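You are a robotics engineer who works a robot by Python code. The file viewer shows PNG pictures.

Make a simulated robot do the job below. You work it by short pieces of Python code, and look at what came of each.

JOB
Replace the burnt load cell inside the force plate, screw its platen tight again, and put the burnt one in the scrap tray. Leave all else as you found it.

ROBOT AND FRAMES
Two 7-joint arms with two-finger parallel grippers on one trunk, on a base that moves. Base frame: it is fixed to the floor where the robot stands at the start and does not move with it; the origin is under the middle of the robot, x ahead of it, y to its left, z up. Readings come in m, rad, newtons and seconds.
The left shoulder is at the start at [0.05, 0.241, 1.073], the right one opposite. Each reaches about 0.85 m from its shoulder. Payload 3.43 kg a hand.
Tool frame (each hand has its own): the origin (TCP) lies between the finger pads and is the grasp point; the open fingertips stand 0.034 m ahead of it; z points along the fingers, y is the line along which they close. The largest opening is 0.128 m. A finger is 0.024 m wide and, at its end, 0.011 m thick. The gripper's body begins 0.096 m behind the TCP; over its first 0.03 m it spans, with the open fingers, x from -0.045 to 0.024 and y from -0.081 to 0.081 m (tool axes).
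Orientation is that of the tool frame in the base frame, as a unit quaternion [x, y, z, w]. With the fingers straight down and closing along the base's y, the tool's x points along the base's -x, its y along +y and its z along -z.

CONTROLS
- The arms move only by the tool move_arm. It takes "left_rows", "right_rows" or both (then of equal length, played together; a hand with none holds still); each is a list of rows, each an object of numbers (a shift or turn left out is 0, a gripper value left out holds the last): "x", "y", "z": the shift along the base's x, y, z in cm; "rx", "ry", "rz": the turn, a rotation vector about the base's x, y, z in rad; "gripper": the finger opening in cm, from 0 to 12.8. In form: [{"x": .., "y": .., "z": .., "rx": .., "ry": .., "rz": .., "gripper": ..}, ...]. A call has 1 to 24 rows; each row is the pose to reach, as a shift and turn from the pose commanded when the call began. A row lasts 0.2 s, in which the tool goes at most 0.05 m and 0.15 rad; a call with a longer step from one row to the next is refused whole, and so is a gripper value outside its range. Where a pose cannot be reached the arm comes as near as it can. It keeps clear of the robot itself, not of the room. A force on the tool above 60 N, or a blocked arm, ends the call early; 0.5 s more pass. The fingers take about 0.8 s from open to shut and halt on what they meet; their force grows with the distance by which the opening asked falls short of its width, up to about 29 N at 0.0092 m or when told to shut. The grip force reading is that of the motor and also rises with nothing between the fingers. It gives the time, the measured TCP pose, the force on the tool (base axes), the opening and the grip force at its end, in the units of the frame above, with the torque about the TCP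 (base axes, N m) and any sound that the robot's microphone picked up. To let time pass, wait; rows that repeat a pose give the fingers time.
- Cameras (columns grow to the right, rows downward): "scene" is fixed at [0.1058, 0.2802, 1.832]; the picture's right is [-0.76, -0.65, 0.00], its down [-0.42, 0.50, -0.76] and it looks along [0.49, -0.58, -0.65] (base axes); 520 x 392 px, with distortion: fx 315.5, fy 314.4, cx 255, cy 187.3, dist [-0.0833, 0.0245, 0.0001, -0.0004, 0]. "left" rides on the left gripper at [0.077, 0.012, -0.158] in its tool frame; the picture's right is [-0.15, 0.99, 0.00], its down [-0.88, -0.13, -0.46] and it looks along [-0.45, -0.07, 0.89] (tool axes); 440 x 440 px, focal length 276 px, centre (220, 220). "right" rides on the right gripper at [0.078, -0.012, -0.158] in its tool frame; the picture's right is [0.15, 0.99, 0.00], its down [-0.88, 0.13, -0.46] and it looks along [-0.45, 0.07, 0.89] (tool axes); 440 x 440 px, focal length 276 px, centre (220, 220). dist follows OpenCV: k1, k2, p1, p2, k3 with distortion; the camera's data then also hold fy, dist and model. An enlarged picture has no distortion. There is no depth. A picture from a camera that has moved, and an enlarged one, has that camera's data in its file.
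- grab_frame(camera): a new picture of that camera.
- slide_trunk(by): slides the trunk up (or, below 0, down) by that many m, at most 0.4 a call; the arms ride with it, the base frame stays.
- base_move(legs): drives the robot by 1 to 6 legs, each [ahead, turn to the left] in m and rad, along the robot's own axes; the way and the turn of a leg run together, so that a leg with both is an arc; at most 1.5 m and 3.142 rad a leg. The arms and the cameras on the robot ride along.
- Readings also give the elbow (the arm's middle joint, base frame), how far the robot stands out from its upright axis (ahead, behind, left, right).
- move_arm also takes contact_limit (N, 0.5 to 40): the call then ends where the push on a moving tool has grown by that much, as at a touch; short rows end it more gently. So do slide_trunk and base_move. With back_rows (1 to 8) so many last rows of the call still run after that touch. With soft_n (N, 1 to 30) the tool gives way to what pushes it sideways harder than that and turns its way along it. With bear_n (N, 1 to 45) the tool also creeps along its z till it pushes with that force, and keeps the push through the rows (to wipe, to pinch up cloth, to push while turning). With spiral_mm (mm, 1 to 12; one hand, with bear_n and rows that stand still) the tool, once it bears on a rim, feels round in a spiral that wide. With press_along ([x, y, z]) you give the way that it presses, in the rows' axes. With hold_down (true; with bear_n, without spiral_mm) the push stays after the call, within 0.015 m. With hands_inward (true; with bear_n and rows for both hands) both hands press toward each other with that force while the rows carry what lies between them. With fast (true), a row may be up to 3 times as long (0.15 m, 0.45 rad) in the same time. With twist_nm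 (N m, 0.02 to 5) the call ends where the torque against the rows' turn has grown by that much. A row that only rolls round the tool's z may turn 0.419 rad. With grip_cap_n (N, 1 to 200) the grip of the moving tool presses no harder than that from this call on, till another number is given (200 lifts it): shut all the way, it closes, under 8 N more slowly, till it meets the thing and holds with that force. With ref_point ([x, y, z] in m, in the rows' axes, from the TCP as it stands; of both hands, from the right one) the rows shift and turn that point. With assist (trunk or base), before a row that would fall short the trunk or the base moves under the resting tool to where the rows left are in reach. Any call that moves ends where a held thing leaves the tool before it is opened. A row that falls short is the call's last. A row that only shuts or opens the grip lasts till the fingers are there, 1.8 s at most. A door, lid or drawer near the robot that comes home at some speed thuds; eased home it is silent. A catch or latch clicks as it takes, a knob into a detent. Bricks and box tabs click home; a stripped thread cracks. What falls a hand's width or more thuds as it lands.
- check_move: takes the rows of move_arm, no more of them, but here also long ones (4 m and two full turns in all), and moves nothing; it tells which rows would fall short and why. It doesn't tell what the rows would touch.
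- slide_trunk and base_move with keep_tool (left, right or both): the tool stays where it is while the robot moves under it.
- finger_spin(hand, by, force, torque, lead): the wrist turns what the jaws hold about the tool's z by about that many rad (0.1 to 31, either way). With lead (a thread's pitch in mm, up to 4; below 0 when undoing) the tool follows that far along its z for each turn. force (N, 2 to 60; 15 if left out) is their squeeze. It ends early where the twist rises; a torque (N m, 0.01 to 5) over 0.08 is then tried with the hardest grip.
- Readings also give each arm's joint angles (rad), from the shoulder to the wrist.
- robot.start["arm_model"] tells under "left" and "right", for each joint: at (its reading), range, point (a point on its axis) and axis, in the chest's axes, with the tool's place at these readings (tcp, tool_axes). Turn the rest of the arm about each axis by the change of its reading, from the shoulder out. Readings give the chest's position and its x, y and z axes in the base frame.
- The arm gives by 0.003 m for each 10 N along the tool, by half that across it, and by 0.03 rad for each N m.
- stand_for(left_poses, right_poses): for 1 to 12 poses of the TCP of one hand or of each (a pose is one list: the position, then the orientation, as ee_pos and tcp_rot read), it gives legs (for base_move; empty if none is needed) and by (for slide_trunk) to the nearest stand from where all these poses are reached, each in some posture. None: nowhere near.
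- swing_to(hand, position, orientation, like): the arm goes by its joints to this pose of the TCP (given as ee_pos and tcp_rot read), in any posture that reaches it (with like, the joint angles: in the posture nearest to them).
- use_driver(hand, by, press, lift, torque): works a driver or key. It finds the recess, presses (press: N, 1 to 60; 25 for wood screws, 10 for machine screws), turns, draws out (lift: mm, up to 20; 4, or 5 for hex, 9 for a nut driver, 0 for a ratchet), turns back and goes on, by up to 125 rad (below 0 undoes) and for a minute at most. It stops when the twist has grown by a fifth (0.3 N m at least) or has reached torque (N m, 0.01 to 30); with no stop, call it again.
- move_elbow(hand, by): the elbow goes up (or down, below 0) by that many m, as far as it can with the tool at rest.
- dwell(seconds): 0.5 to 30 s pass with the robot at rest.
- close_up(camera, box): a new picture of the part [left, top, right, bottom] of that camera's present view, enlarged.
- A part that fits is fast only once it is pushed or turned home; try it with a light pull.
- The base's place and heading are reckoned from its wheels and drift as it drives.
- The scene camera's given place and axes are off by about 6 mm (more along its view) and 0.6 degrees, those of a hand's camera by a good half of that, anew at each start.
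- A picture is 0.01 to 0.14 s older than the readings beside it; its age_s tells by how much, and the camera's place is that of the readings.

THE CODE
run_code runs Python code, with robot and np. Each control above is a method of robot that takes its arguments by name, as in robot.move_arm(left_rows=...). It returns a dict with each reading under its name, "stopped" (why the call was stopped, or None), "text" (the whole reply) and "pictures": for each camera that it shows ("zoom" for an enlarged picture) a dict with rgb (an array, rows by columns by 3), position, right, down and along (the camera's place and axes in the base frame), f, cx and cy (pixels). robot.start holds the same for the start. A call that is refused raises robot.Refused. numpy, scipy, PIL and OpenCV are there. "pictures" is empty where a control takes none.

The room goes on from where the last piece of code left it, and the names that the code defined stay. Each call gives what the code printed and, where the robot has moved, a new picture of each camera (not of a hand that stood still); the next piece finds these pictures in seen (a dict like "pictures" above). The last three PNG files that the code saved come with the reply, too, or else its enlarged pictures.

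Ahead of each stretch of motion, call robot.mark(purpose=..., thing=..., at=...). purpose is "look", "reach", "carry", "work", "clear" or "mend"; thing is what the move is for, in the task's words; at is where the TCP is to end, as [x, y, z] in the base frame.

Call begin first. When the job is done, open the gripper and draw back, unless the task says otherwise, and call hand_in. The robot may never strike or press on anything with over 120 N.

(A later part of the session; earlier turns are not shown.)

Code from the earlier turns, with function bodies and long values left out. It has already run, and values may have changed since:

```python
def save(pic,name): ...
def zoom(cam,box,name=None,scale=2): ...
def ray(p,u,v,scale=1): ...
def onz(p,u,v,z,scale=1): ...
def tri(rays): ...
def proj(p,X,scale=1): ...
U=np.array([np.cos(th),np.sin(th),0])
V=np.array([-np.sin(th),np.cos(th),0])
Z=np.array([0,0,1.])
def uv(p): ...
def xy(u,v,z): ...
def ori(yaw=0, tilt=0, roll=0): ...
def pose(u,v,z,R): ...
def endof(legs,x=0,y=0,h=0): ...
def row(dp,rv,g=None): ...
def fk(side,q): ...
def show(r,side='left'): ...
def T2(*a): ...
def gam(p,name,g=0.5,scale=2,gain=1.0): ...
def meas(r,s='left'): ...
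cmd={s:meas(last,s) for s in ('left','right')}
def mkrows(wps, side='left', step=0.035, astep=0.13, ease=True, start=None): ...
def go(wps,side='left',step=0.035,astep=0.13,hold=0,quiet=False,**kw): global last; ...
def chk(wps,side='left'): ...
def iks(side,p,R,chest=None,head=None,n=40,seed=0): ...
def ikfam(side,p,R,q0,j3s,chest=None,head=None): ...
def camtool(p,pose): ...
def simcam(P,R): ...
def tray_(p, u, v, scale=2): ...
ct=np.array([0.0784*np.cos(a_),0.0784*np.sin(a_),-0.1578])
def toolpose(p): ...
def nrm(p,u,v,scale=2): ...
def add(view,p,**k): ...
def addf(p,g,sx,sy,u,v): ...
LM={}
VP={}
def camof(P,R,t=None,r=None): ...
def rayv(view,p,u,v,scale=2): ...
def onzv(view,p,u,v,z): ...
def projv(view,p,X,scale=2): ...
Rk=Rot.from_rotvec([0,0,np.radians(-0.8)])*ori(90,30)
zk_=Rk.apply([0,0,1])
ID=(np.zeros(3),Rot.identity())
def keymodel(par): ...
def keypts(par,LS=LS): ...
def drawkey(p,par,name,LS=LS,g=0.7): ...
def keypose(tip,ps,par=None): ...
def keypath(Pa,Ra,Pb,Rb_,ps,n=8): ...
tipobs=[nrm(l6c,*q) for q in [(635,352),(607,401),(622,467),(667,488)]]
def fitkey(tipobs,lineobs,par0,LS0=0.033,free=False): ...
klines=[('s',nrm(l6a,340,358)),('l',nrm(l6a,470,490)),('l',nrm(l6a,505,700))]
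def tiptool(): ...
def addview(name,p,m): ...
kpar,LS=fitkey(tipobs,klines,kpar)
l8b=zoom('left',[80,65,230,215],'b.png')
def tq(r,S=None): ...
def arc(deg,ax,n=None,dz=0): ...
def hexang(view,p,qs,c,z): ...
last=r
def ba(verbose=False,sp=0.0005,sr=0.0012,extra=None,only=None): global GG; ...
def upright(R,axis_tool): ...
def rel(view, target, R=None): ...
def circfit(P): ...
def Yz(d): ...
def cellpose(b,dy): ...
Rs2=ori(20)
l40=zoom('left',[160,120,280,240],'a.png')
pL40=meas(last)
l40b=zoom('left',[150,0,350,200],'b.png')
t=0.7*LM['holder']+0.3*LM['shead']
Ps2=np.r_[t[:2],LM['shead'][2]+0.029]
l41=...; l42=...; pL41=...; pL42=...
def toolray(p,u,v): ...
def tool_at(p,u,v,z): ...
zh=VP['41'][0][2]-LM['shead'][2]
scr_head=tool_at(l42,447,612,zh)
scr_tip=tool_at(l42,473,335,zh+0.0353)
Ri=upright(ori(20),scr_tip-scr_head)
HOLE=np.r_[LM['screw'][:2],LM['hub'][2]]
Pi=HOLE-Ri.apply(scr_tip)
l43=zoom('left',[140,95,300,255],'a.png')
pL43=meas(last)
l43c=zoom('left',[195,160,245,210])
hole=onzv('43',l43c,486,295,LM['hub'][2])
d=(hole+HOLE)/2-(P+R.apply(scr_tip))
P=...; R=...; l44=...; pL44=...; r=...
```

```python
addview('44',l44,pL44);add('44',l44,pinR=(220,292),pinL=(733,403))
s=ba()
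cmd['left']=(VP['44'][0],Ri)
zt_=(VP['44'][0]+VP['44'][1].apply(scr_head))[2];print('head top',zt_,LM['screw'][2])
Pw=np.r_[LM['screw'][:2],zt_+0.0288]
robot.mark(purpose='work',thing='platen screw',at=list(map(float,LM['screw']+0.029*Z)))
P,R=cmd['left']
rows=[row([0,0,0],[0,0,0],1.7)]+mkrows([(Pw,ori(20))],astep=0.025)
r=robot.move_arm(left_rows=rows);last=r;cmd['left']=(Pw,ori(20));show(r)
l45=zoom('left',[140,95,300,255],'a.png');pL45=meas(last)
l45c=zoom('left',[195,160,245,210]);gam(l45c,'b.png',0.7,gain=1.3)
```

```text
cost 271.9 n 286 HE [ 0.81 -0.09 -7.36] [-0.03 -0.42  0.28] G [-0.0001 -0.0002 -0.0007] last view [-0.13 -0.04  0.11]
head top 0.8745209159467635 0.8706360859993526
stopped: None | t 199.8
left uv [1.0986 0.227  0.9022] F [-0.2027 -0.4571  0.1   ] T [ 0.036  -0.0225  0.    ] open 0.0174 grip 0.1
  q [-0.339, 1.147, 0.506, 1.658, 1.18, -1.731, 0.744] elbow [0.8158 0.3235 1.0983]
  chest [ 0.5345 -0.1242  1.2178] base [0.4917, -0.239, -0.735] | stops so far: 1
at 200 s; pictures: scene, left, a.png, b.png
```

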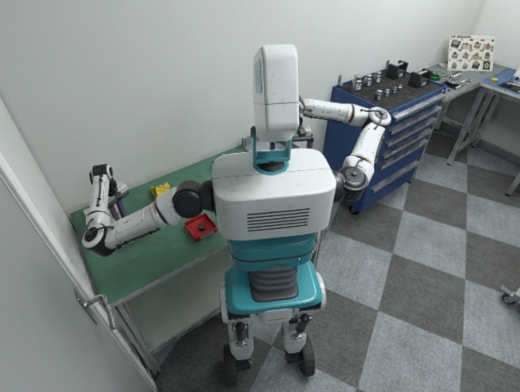

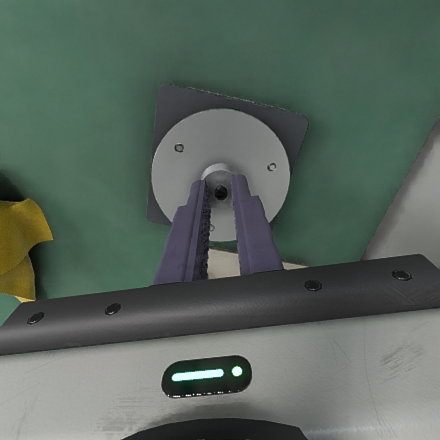

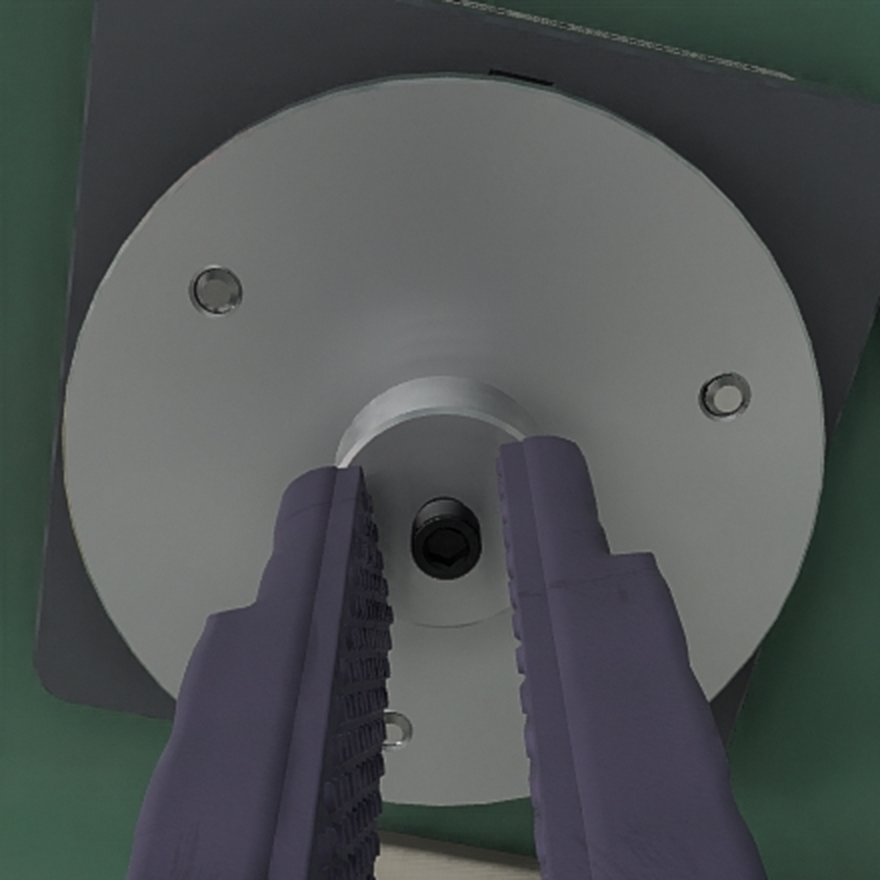

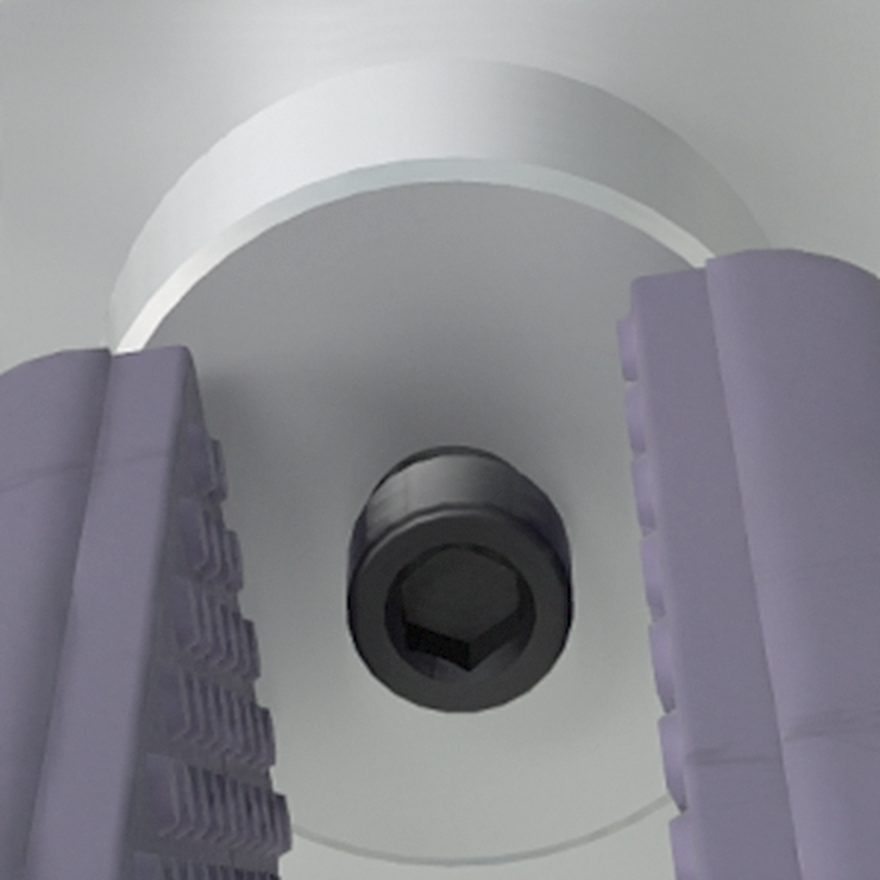

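```python
r=robot.finger_spin(hand='left',by=31,force=15,lead=1.0);last=r;show(r);print(r['text'].splitlines()[-6:])
l46=zoom('left',[140,95,300,255],'a.png');pL46=meas(last)
l46c=zoom('left',[195,160,245,210]);gam(l46c,'b.png',0.7,gain=1.3)
s46=zoom('scene',[104,210,152,250],'c.png')
```

```text
stopped: it turns too hard, or the strokes slip, at about 0.14 N m | t 270.4
left uv [1.098  0.2261 0.902 ] F [ 0.1793 -0.7797 -0.1   ] T [ 0.012  -0.0075  0.02  ] open 0.0156 grip 0.0
  q [-0.044, 0.881, 0.545, 1.648, 0.848, -1.998, 0.602] elbow [0.8231 0.2713 1.028 ]
  chest [ 0.5346 -0.1242  1.2178] base [0.4917, -0.239, -0.735] | stopped: it turns too hard, or the strokes slip, at about 0.14 N m
['chest position: [0.4932, -0.2408, 1.2178]', 'chest axes: [[0.7401, -0.6725, 0.0], [0.6725, 0.7401, 0.0], [0.0, 0.0, 1.0]]', 'stops so far: 1', 'fingers rolled: 26.913', 'strokes: 13', 'stopped: it turns too hard, or the strokes slip, at about 0.14 N m']
at 270 s; pictures: scene, a.png, b.png, c.png
```

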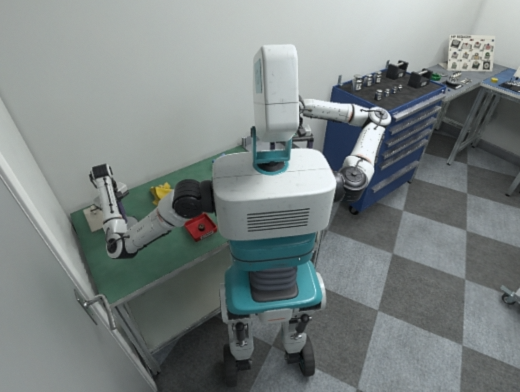

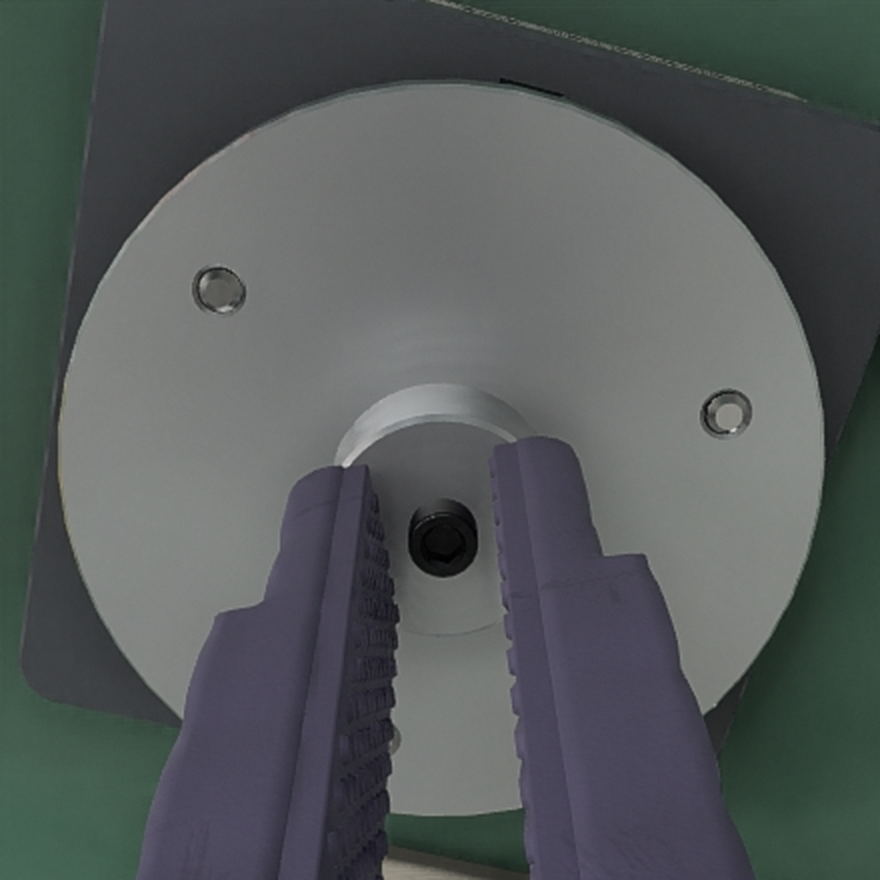

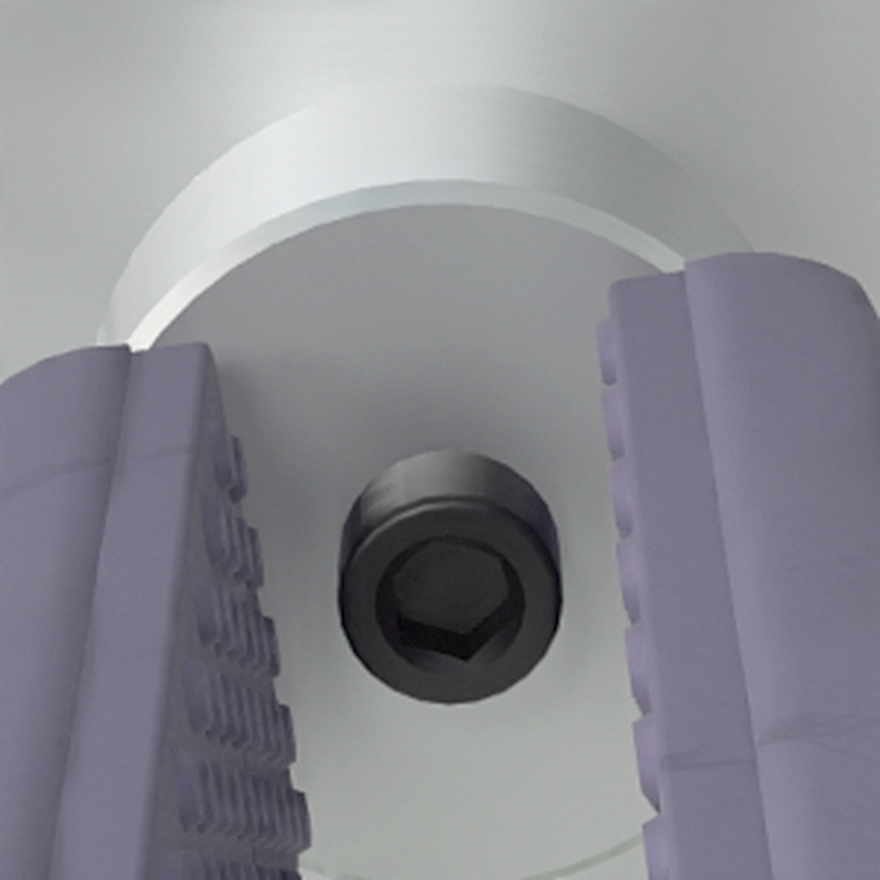

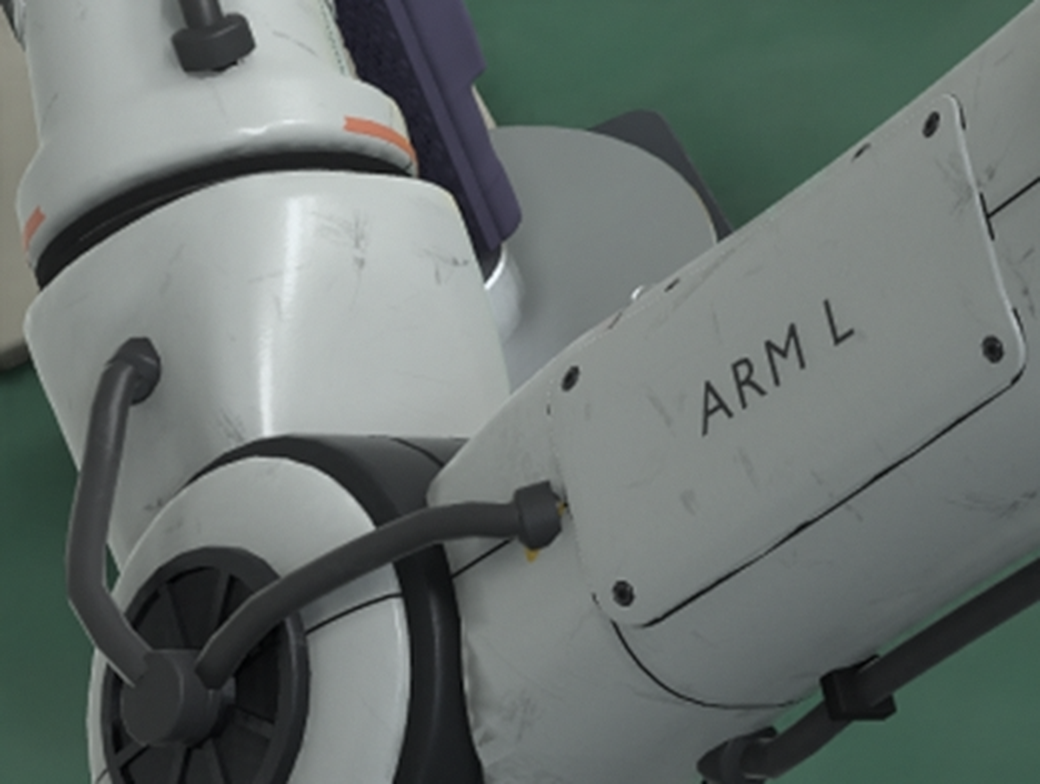

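```python
addview('46',l46,pL46);add('46',l46,pinR=(219,290),pinL=(729,416))
s=ba()
x,e=tri([rayv('46',l46c,451,602),(LM['screw'],Z)]);print('head top',uv(x),e,'was',LM['screw'][2])
print(hexang('46',l46c,[(398,643),(466,662),(513,618),(494,558),(430,545),(384,585)],(451,602),x[2]))
print(uv(VP['46'][0]),uv(VP['46'][1].apply([0,0,1])),uv(VP['46'][1].apply([1,0,0])))
Sc=LM['screw'].copy()
for ps in (0,15,30,45,60,75,90):
    P,R=keypose(Sc-0.003*Z,ps);print(ps)
    for q,e in iks('left',P,R,n=10):
        if q[5]<0: print('  ',q.round(2),e.round(3))
```

```text
cost 275.6 n 290 HE [ 0.8  -0.09 -7.35] [-0.03 -0.42  0.28] G [-0.0001 -0.0002 -0.0008] last view [ 0.    0.2  -0.16]
head top [1.0984 0.2261 0.8711] [6.247827153738289e-05, 6.247827153738609e-05] was 0.8706427047799967
(array([24.957 , 26.257 , 25.7793, 29.4815, 33.4098, 30.5573]), array([0.0031, 0.003 , 0.0028, 0.0027, 0.0027, 0.003 ]))
[1.0981 0.226  0.9017] [-0.008  -0.0026 -1.    ] [-0.9254 -0.379   0.0084]
0
   [ 0.25 -0.37  1.39  2.32  0.52 -1.36 -2.51] [ 0.719 -0.057  0.932]
   [-1.09  0.68  0.62  2.32 -0.05 -0.67 -0.44] [0.62  0.337 1.096]
   [-1.14  0.73  0.62  2.32 -0.11 -0.68 -0.33] [0.631 0.346 1.111]
   [ 0.32  1.87 -1.45  2.32 -0.56 -1.04  0.87] [0.825 0.336 1.288]
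15
   [ 0.03 -0.4   1.01  2.34  0.13 -1.02 -1.98] [ 0.661 -0.039  0.926]
   [-0.63  0.36  0.48  2.34 -0.14 -1.03 -0.75] [0.618 0.241 0.976]
   [-0.07  1.75 -0.92  2.34 -0.19 -1.32  0.78] [0.859 0.323 1.257]
30
   [ 0.03 -0.39  0.78  2.27 -0.41 -0.96 -1.48] [ 0.666 -0.041  0.926]
   [-0.38  0.3   0.33  2.27 -0.41 -1.31 -0.65] [0.663 0.192 0.938]
   [ 1.69 -0.27  2.47  2.27  0.39 -0.92  2.61] [ 0.925 -0.147  1.237]
45
   [ 0.15 -0.37  0.68  2.13 -0.86 -1.03 -1.1 ] [ 0.7   -0.053  0.929]
   [ 0.11  1.26 -0.64  2.13  0.1  -1.83  0.46] [0.862 0.303 1.115]
   [ 0.24  1.3  -0.79  2.13  0.14 -1.83  0.52] [0.871 0.302 1.128]
   [ 1.81 -0.25  2.57  2.13  0.79 -0.6   2.29] [ 0.923 -0.142  1.273]
60
   [ 0.12  0.    0.37  1.93 -0.97 -1.5  -0.61] [0.749 0.041 0.913]
   [ 0.1   0.08  0.3   1.93 -0.91 -1.58 -0.56] [0.754 0.066 0.913]
75
   [ 0.3   0.04  0.37  1.7  -1.11 -1.66 -0.44] [0.802 0.027 0.928]
   [ 0.26  0.16  0.26  1.7  -0.99 -1.77 -0.37] [0.808 0.063 0.928]
   [ 1.13  1.13 -1.6   1.7   0.65 -2.    0.85] [0.946 0.234 1.154]
90
   [ 0.5   0.05  0.47  1.43 -1.25 -1.74 -0.28] [0.852 0.005 0.955]
   [ 0.52  0.01  0.52  1.43 -1.31 -1.7  -0.29] [ 0.851 -0.008  0.958]
at 270 s; pictures: none, as the robot has not moved
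```

```python
HEX46=28.4
cmd['left']=VP['46'];P,R=cmd['left']
Pk2=VP['5'][0]+(LM['k5b']-LM['k5'])*np.array([1,1,0])+0.006*V;print(uv(Pk2))
robot.mark(purpose='reach',thing='hex key',at=list(map(float,Pk2)))
wps=[(P+0.02*Z,R),(xy(1.125,0.232,0.942),ori(33,5),1.2),(Pk2-0.085*zk_-0.01*U,ori(84,28),1.2),(Pk2-0.06*zk_,Rk,1.2),(Pk2-0.022*zk_,Rk,1.2)]
chk(wps+[(Pk2,Rk)])
r=go(wps,step=0.018)
l47a=zoom('left',[160,95,260,195],'a.png');pL47=meas(last)
l47c=zoom('left',[200,80,380,260],'c.png')
l47b=zoom('left',[185,160,265,240],'b.png')
```

```text
[1.2991 0.2805 0.846 ]
every row is in reach
stopped: None | t 274.0
left uv [1.2875 0.2798 0.8648] F [ 0.1344 -0.5847 -0.2   ] T [ 0.0412 -0.0008 -0.01  ] open 0.0115 grip 0.1
  q [0.271, 0.873, 0.375, 1.077, 0.702, -1.216, 1.447] elbow [0.8749 0.2403 1.0361]
  chest [ 0.5341 -0.1249  1.2173] base [0.4917, -0.239, -0.735] | stops so far: 1
  err mm [-0.5551 -0.823  -0.2971] deg [-0.108   0.0363  0.0209]
at 274 s; pictures: scene, left, a.png, c.png, b.png
```

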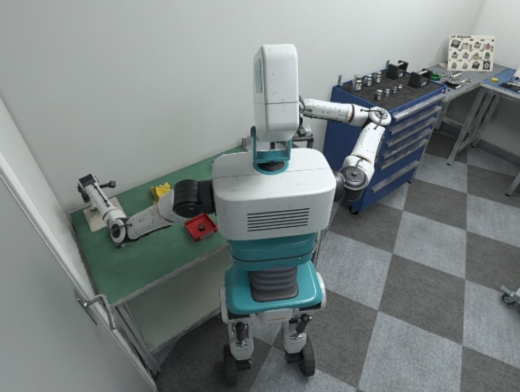

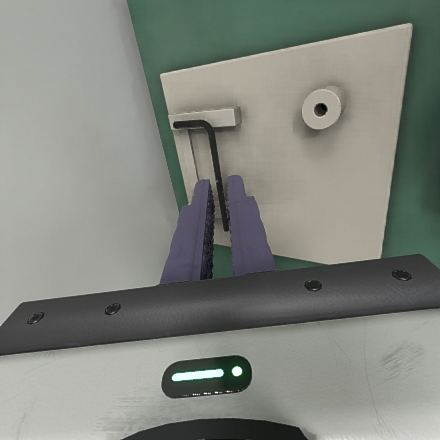

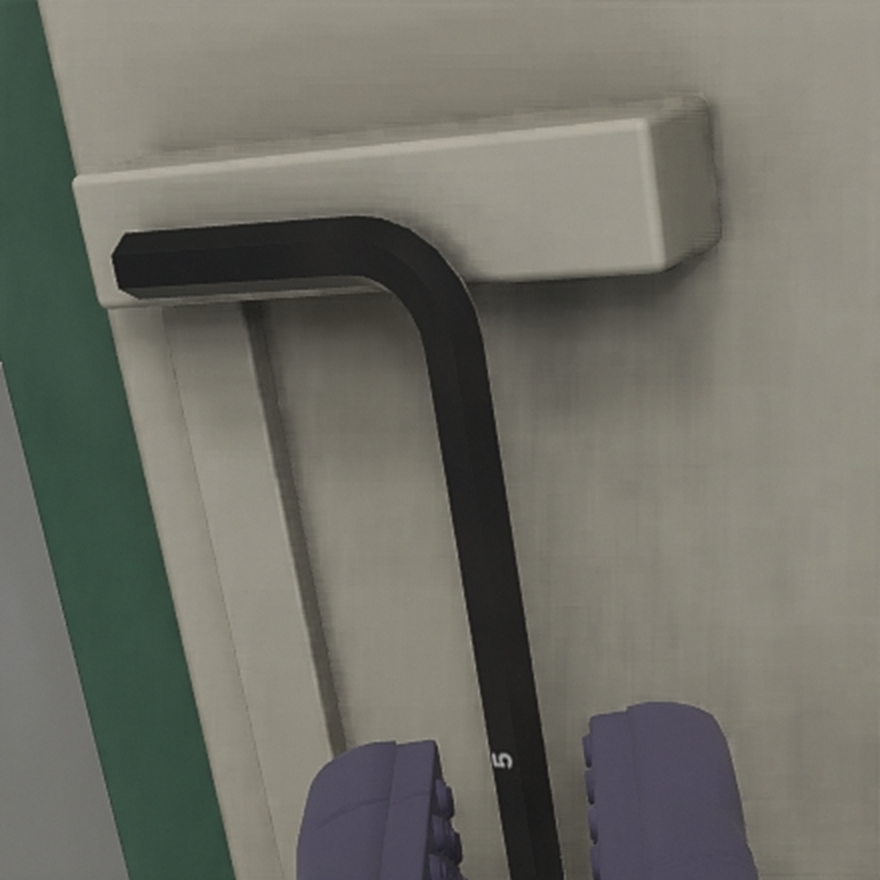

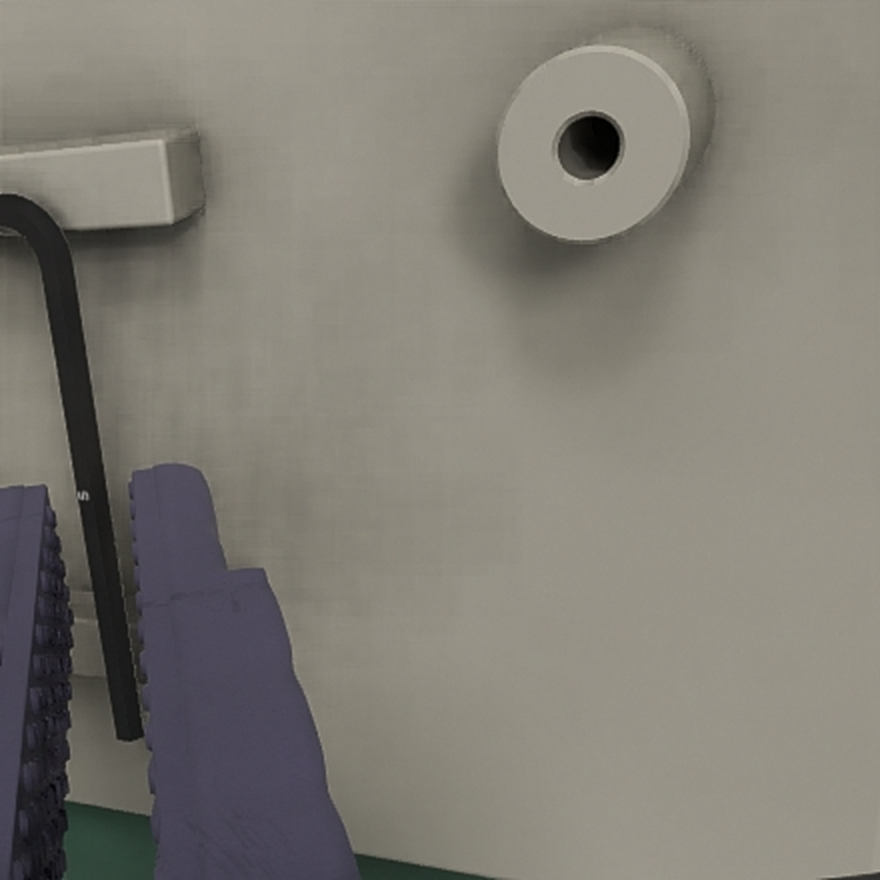

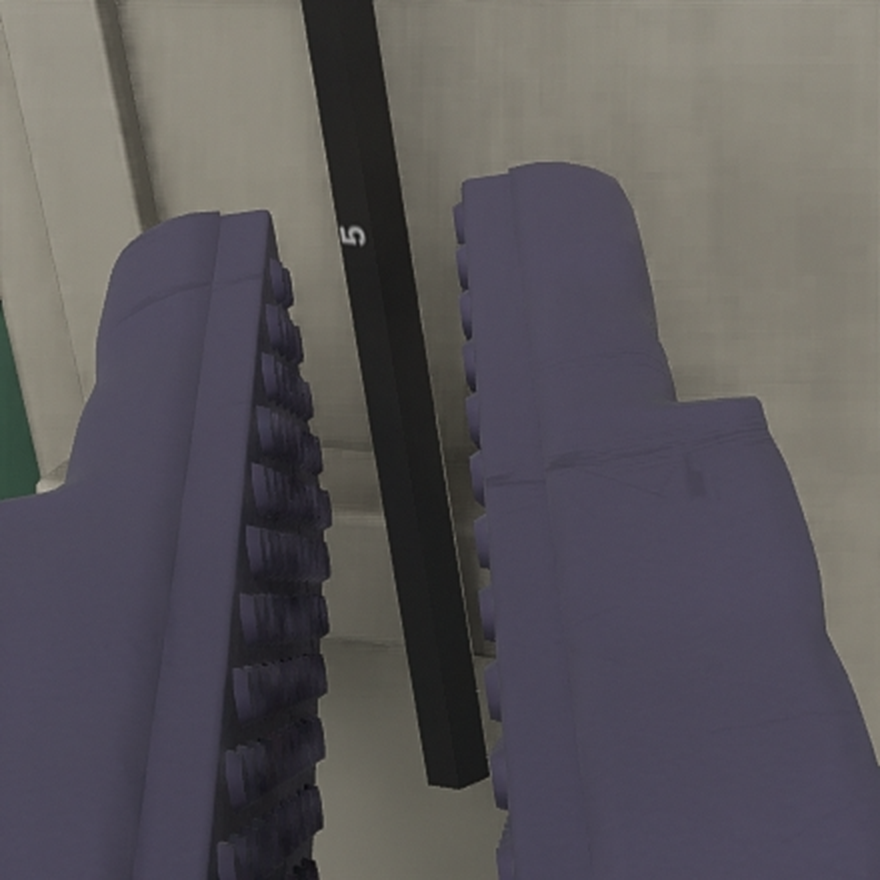

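```python
addview('47',l47a,pL47);add('47',l47a,bRt=(644,121),bRb=(708,94),bRt2=(660,269));add('47',l47b,k5b=(353,235));add('47',l47c,holder=(588,148))
s=ba(only=['k5b'])
kc=LM['k5b']-0.0025*Z
P,R=VP['47'];print(R.inv().apply(kc-P), 'first grasp had',VP['5'][1].inv().apply(LM['k5']-0.0025*Z-VP['5'][0]))
Pk2=kc-R.apply([0.006,0.0007,0.0258])
r=go([(rel('47',Pk2)-0.005*zk_,Rk)],step=0.007,contact_limit=3,quiet=True)
if not r['stopped']: r=go([(cmd['left'][0]+0.005*zk_,Rk)],step=0.002,contact_limit=3)
r=go([(cmd['left'][0],cmd['left'][1],0.0)],hold=2)
l48a=zoom('left',[160,95,260,195],'a.png');pL48=meas(last)
l48c=zoom('left',[160,105,212,157]);gam(l48c,'b.png',0.6,gain=1.5)
```

```text
cost 282.8 n 300 HE [ 0.84 -0.08 -7.47] [-0.02 -0.43  0.28] G [-0.0001 -0.0002 -0.001 ] last view [-0.57 -0.23 -0.37]
  k5b [1.3126 0.2746 0.825 ] [0.3 0.2 0.4]
[ 0.0045 -0.0007  0.0488] first grasp had [-0.0002 -0.      0.0269]
stopped: None | t 276.5
left uv [1.3011 0.2815 0.8468] F [-1.3498 -0.8234  0.6   ] T [0.0203 0.0457 0.01  ] open 0.0115 grip 0.1
  q [0.353, 0.86, 0.326, 0.948, 0.689, -1.148, 1.393] elbow [0.8857 0.2259 1.0395]
  chest [ 0.5339 -0.1249  1.2173] base [0.4917, -0.239, -0.735] | stops so far: 1
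  err mm [ 0.2945 -0.5047  0.9156] deg [0.0289 0.0298 0.1309]
stopped: None | t 277.7
left uv [1.3011 0.2815 0.8467] F [ 0.382  -0.3226  0.4   ] T [-0.024  0.015  0.01 ] open 0.0043 grip 28.7
  q [0.353, 0.86, 0.326, 0.948, 0.689, -1.15, 1.393] elbow [0.8905 0.2248 1.0399]
  chest [ 0.5341 -0.1249  1.2173] base [0.4917, -0.239, -0.735] | stops so far: 1
  err mm [ 0.2945 -0.5047  0.8156] deg [0.0289 0.0298 0.1309]
at 278 s; pictures: scene, left, a.png, b.png
```

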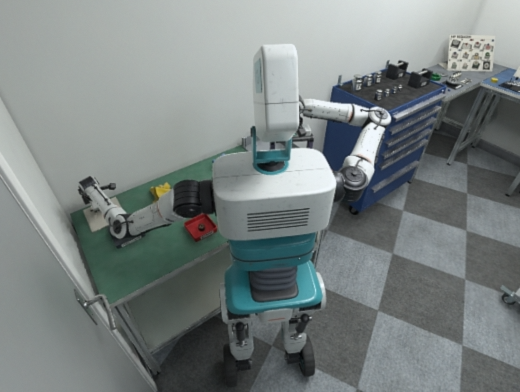

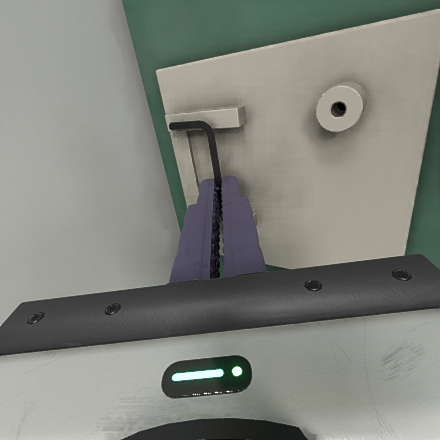

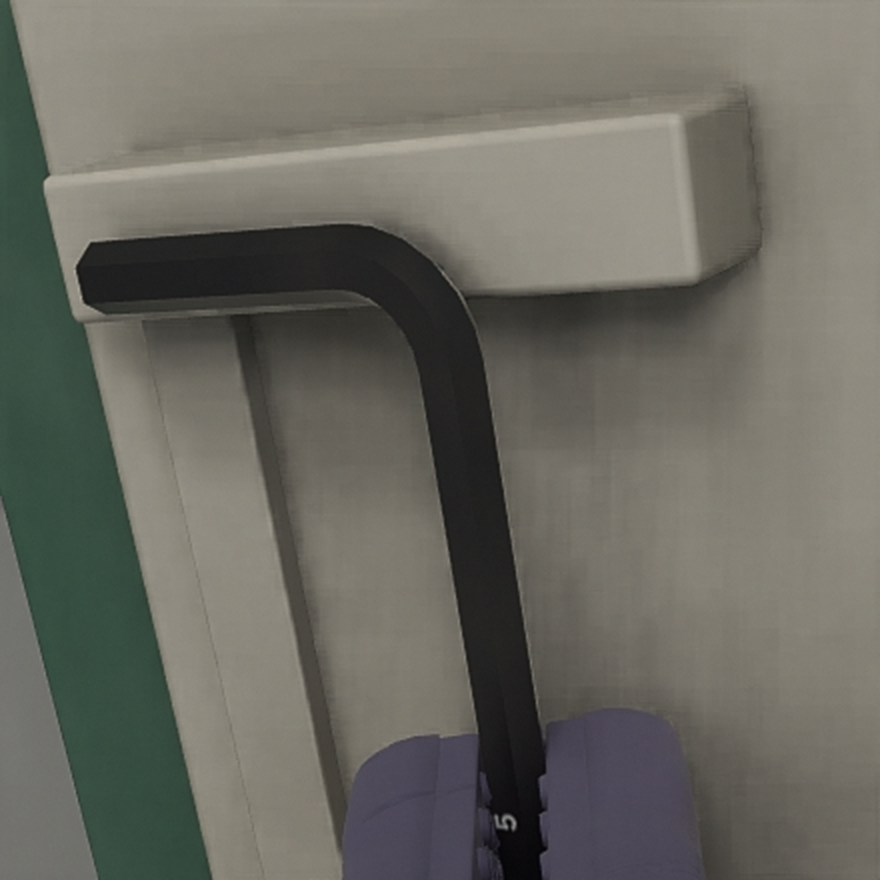

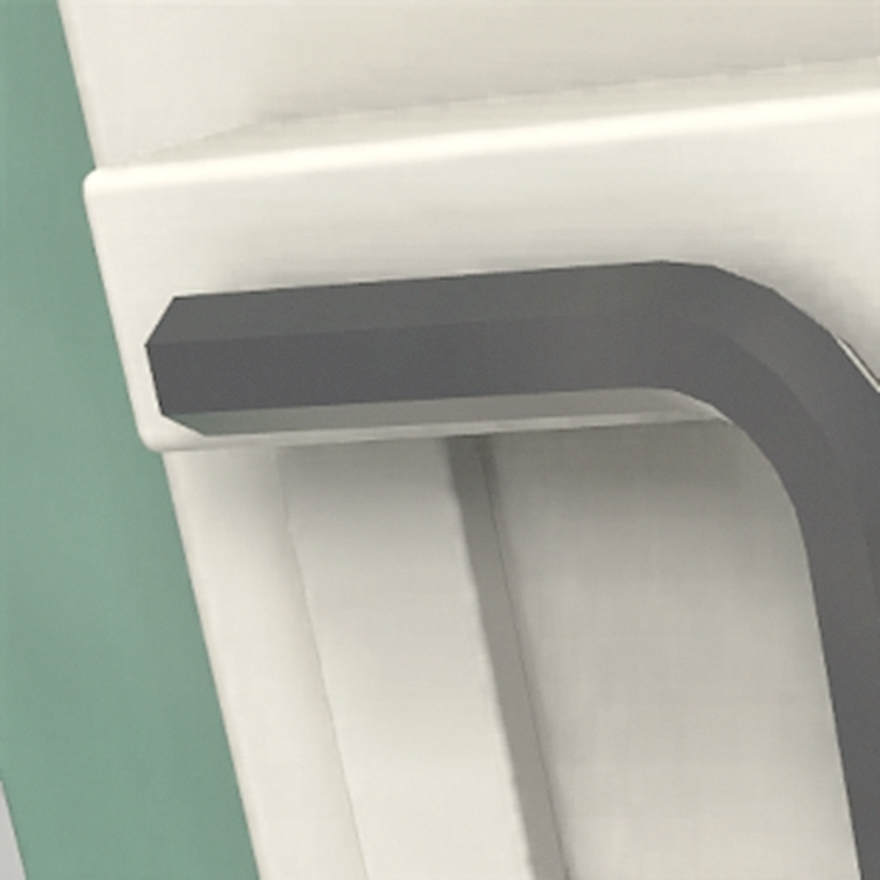

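```python
addview('48',l48a,pL48);add('48',l48a,bRt=(678,116),bRb=(748,86),bRt2=(696,285))
addview('8',l8b,toolpose(l8b));add('8',l8b,pinL=(348,49),pinR=(287,692),pinB=(646,502))
s=ba()
Sc=LM['screw'].copy()
k1=kpar.copy();k1[2]=VP['5'][1].inv().apply(LM['k5']-0.0025*Z-VP['5'][0])[2]
k1,ls1=fitkey(tipobs,klines,k1);C,e1,e2,e3=keymodel(k1);P,R=VP['8'];print('first insertion tip-screw',uv(P+R.apply(C+ls1*e2)-Sc))
KEYPOSE2=(cmd['left'][0].copy(),cmd['left'][1])
P,R=VP['48'];kz=R.inv().apply(LM['k5b']-0.0025*Z-P);print(kz)
tipobs2=[nrm(l48c,*q) for q in [(174,297),(145,346),(162,415),(207,436)]]
klines2=[('s',nrm(l48c,600,345)),('l',nrm(l48a,455,400)),('l',nrm(l48a,504,700))]
kpar,LS=fitkey(tipobs2,klines2,np.array([0.051,0,kz[2],0,0,0]))
PS=58.4
Pu,Ru=keypose(Sc+0.02*Z,PS)
Pa=KEYPOSE2[0]+0.05*Z-0.012*U
path=keypath(Pa,KEYPOSE2[1],Pu,Ru,PS)
path=[(KEYPOSE2[0]+0.018*Z,KEYPOSE2[1]),(Pa,KEYPOSE2[1])]+[(P+Z*0.03*np.sin(np.pi*(i+1)/8),R) for i,(P,R) in enumerate(path)]
C,e1,e2,e3=keymodel(kpar)
for P,R in path: print(uv(P).round(3),'tip',uv(P+R.apply(tiptool())).round(3),'end',uv(P+R.apply(C-0.093*e1)).round(3),'cam',uv(P+R.apply(ct)).round(3))
chk(path+[keypose(Sc-0.003*Z,p) for p in (58,45,30,15,0)])
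```

```text
cost 294.5 n 312 HE [ 0.88 -0.08 -7.58] [-0.03 -0.44  0.28] G [ 0.     -0.0002 -0.0008] last view [-0.16  0.01 -0.27]
key [ 0.0444  0.0002  0.0272 -0.0024 -0.0001  0.0005  0.0329] 4.24822845735866 [0.0002 0.0001 0.0013 0.0083 0.0067 0.0027 0.0003]
first insertion tip-screw [ 0.     -0.0004 -0.0034]
[0.0067 0.001  0.0262]
key [ 0.0514  0.0002  0.0266 -0.0071  0.0133  0.0028  0.0328] 5.845893598496293 [0.0002 0.0001 0.0013 0.0084 0.0065 0.0024 0.0003]
[1.301 0.282 0.864] tip [1.346 0.23  0.841] end [1.315 0.323 0.84 ] cam [1.211 0.206 0.995]
[1.289 0.282 0.896] tip [1.334 0.23  0.873] end [1.303 0.323 0.872] cam [1.199 0.206 1.027]
[1.282 0.248 0.918] tip [1.318 0.194 0.885] end [1.306 0.29  0.903] cam [1.17  0.168 1.027]
[1.273 0.22  0.938] tip [1.299 0.168 0.893] end [1.305 0.258 0.933] cam [1.142 0.14  1.025]
[1.26  0.199 0.953] tip [1.277 0.156 0.896] end [1.298 0.231 0.957] cam [1.116 0.123 1.021]
[1.242 0.184 0.962] tip [1.251 0.156 0.895] end [1.286 0.208 0.971] cam [1.091 0.115 1.018]
[1.221 0.177 0.963] tip [1.22  0.168 0.891] end [1.268 0.191 0.974] cam [1.065 0.115 1.017]
[1.195 0.175 0.959] tip [1.184 0.187 0.888] end [1.244 0.181 0.965] cam [1.04  0.116 1.018]
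[1.164 0.177 0.949] tip [1.143 0.208 0.887] end [1.214 0.177 0.947] cam [1.015 0.117 1.021]
[1.13  0.179 0.937] tip [1.098 0.226 0.891] end [1.178 0.177 0.924] cam [0.994 0.111 1.026]
every row is in reach
at 278 s; pictures: scene
```

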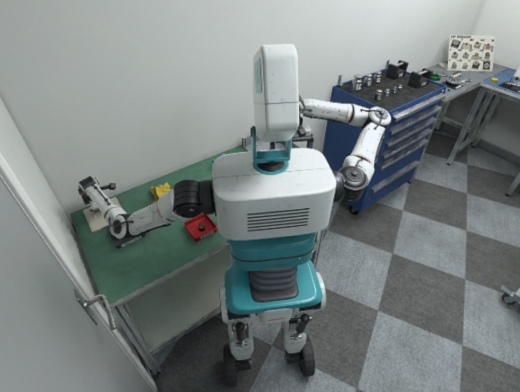

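```python
robot.mark(purpose='carry',thing='hex key',at=list(map(float,keypose(Sc-0.003*Z,PS)[0])))
r=go(path+[keypose(Sc+0.007*Z,PS)],step=0.02,astep=0.14)
l49c=zoom('left',[142,102,194,154]);gam(l49c,'a.png',0.6,gain=2);pL49=meas(last)
l49b=zoom('left',[75,55,215,195]);drawkey(l49b,kpar,'b.png',LS,g=1);
```

```text
stopped: None | t 282.8
left uv [1.1291 0.179  0.9233] F [-0.2778 -0.5769 -1.    ] T [0. 0. 0.] open 0.0043 grip 29.0
  q [0.365, 1.157, -0.733, 1.967, 0.187, -1.99, 0.466] elbow [0.8862 0.2728 1.0929]
  chest [ 0.5326 -0.1241  1.2165] base [0.4917, -0.239, -0.735] | stops so far: 1
  err mm [-0.4251 -0.2776 -1.0813] deg [-0.1988  0.1449 -0.3854]
at 283 s; pictures: scene, left, a.png, b.png
```

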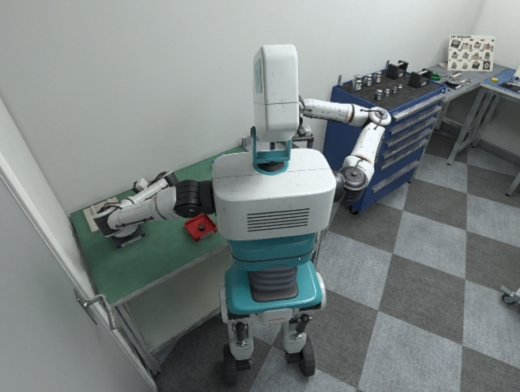

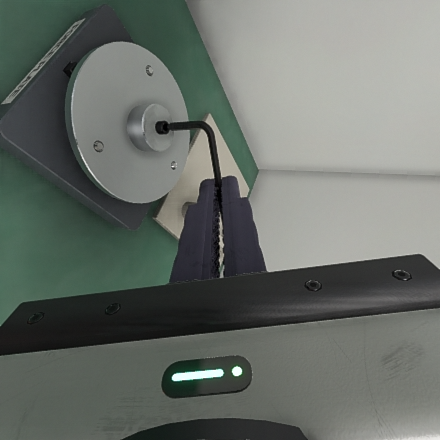

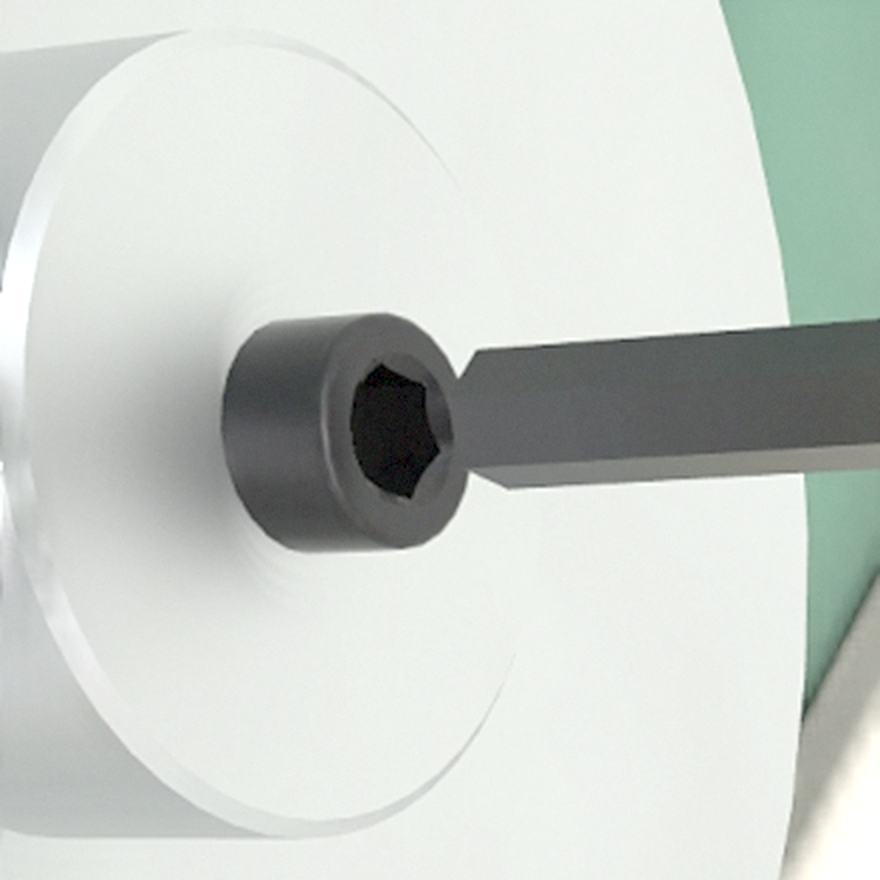

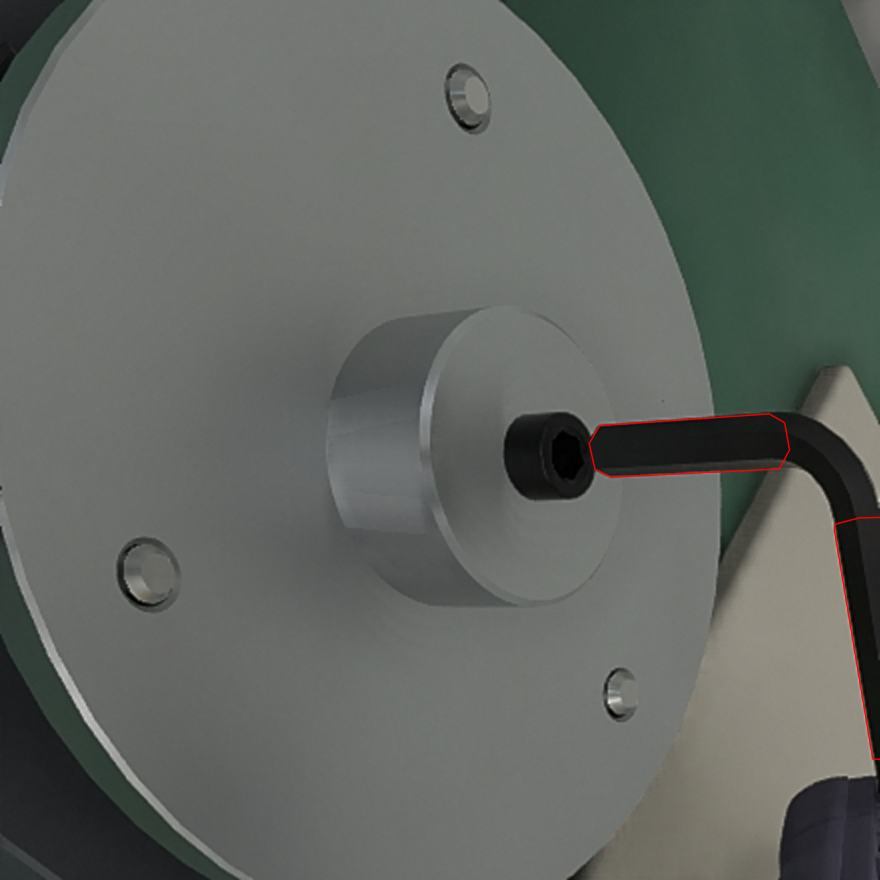

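```python
addview('49',l49b,pL49);add('49',l49b,pinL=(477,97),pinR=(155,574),pinB=(627,694))
s=ba()
Sc=LM['screw'].copy()
x,e=tri([rayv('49',l49c,401,430),(Sc,Z)]);print('head top',uv(x),e,'was',Sc[2])
print(hexang('49',l49c,[(382,363),(425,388),(440,456),(410,499)],(401,430),x[2]))
P,R=VP['49'];d=x-(P+R.apply(tiptool()));print('to go',uv(d))
if np.linalg.norm(d[:2])<0.003:
    P,R=cmd['left']
    r=go([(P+d+0.002*Z,R),(P+d-0.0045*Z,R)],step=0.0012,contact_limit=4)
    l50c=zoom('left',[142,102,194,154]);gam(l50c,'a.png',0.6,gain=2);pL50=meas(last)
    l50b=zoom('left',[80,55,230,205]);drawkey(l50b,kpar,'b.png',LS,g=1);
```

```text
cost 298.5 n 318 HE [ 0.86 -0.07 -7.52] [-0.03 -0.43  0.29] G [-0.     -0.0002 -0.001 ] last view [-0.03  0.58  0.17]
head top [1.0984 0.226  0.8708] [4.6631878278838885e-05, 4.663187827866556e-05] was 0.8707728316608168
(array([25.6849, 25.1679, 23.8555, 25.787 ]), array([0.0028, 0.0028, 0.0029, 0.0029]))
to go [ 0.0007  0.0003 -0.006 ]
stopped: None | t 285.1
left uv [1.13   0.1801 0.9141] F [-1.1762  0.653   1.    ] T [-0.0134  0.0585  0.07  ] open 0.0043 grip 28.7
  q [0.356, 1.145, -0.742, 1.948, 0.173, -1.974, 0.476] elbow [0.8843 0.2709 1.0908]
  chest [ 0.5326 -0.1241  1.2165] base [0.4917, -0.239, -0.735] | stops so far: 1
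  err mm [-0.2396  0.5212  0.2127] deg [-0.1988  0.1449 -0.3854]
at 285 s; pictures: scene, left, a.png, b.png
```

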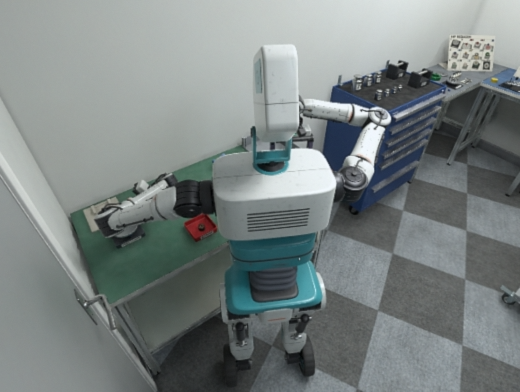

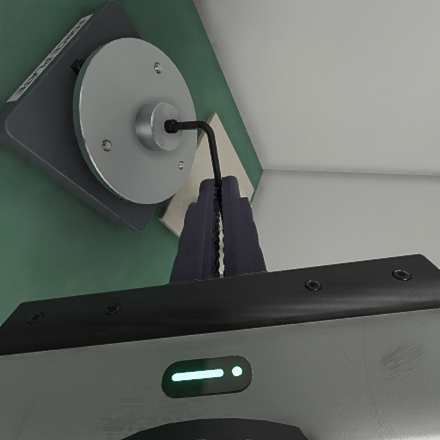

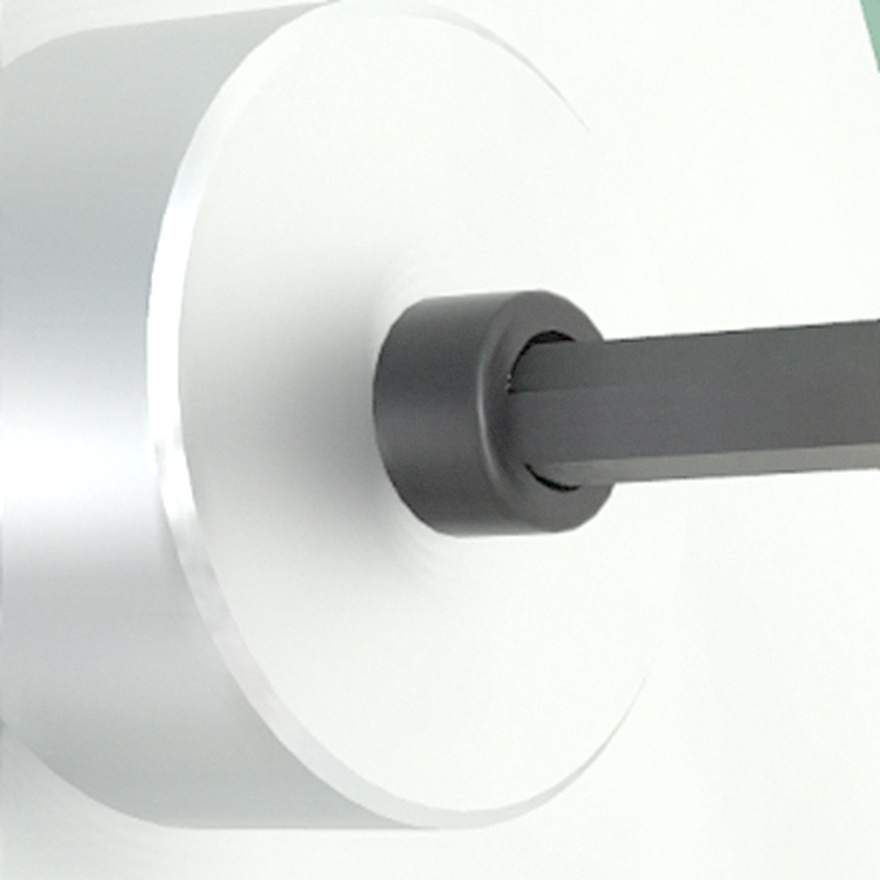

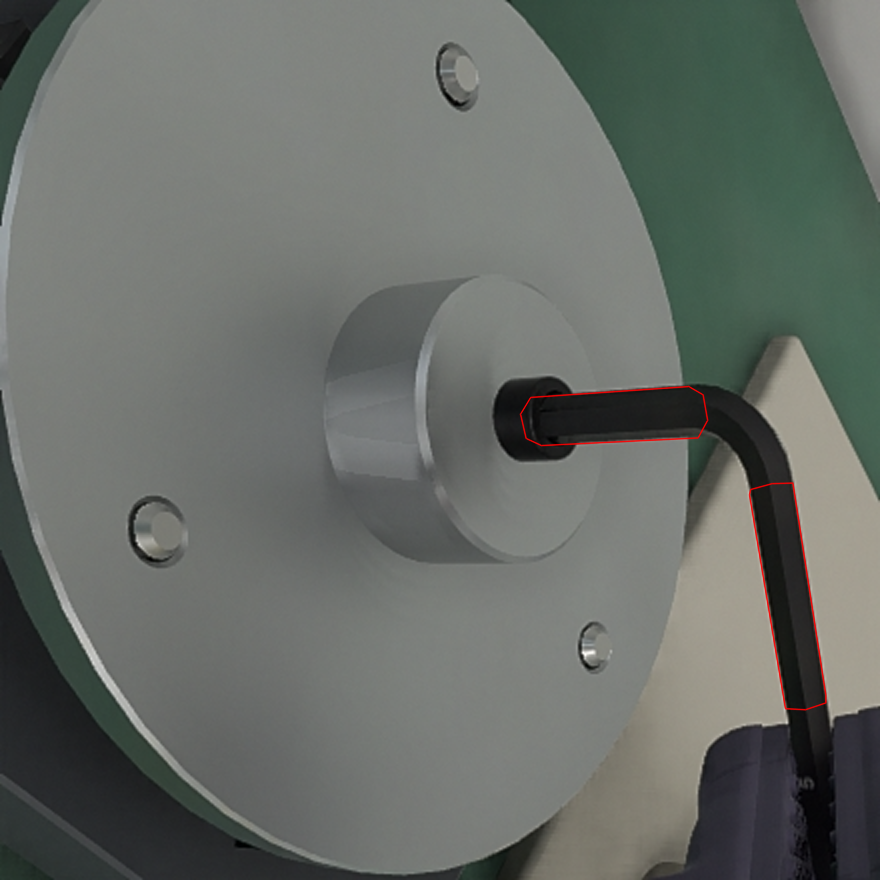

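```python
AX=cmd['left'][0]+cmd['left'][1].apply(tiptool());print(uv(AX-Sc))
INS=(cmd['left'][0]-0.0006*Z,cmd['left'][1]);ps=PS
def atps(p): 
    Y=Yz(p-PS);return AX+Y.apply(INS[0]-AX),Y*INS[1]
def curps(r): return PS+np.degrees((meas(r)[1]*INS[1].inv()).as_rotvec()[2])
robot.mark(purpose='work',thing='platen screw',at=list(map(float,atps(35)[0])))
r=go([atps(p) for p in np.arange(PS-2,PS-22.1,-2)],astep=0.025,twist_nm=0.4,hold=3)
print(curps(r),'tq',uv(tq(r)),r['text'].splitlines()[-2:])
l51b=zoom('left',[80,55,230,205]);drawkey(l51b,kpar,'b.png',LS,g=1);pL51=meas(last)
l51c=zoom('left',[142,102,194,154]);gam(l51c,'a.png',0.6,gain=2)
s51=zoom('scene',[104,210,152,250],'c.png')
```

```text
[ 0.0007  0.0003 -0.0034]
stopped: None | t 289.1
left uv [1.11   0.1718 0.9133] F [ 1.7464 -0.0089  0.6   ] T [ 0.0067 -0.0292  0.12  ] open 0.0043 grip 29.2
  q [0.161, 1.414, -0.806, 2.206, 0.094, -1.677, 0.552] elbow [0.8671 0.3145 1.1558]
  chest [ 0.5326 -0.1241  1.2165] base [0.4917, -0.239, -0.735] | stops so far: 1
  err mm [-0.3971  0.4944  0.0127] deg [-0.0432 -0.323   0.3448]
36.74481571619425 tq [-0.0254  0.0381  0.2146] ['chest axes: [[0.7401, -0.6725, 0.0], [0.6725, 0.7401, -0.0001], [0.0001, 0.0001, 1.0]]', 'stops so far: 1']
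at 289 s; pictures: scene, left, b.png, a.png, c.png
```

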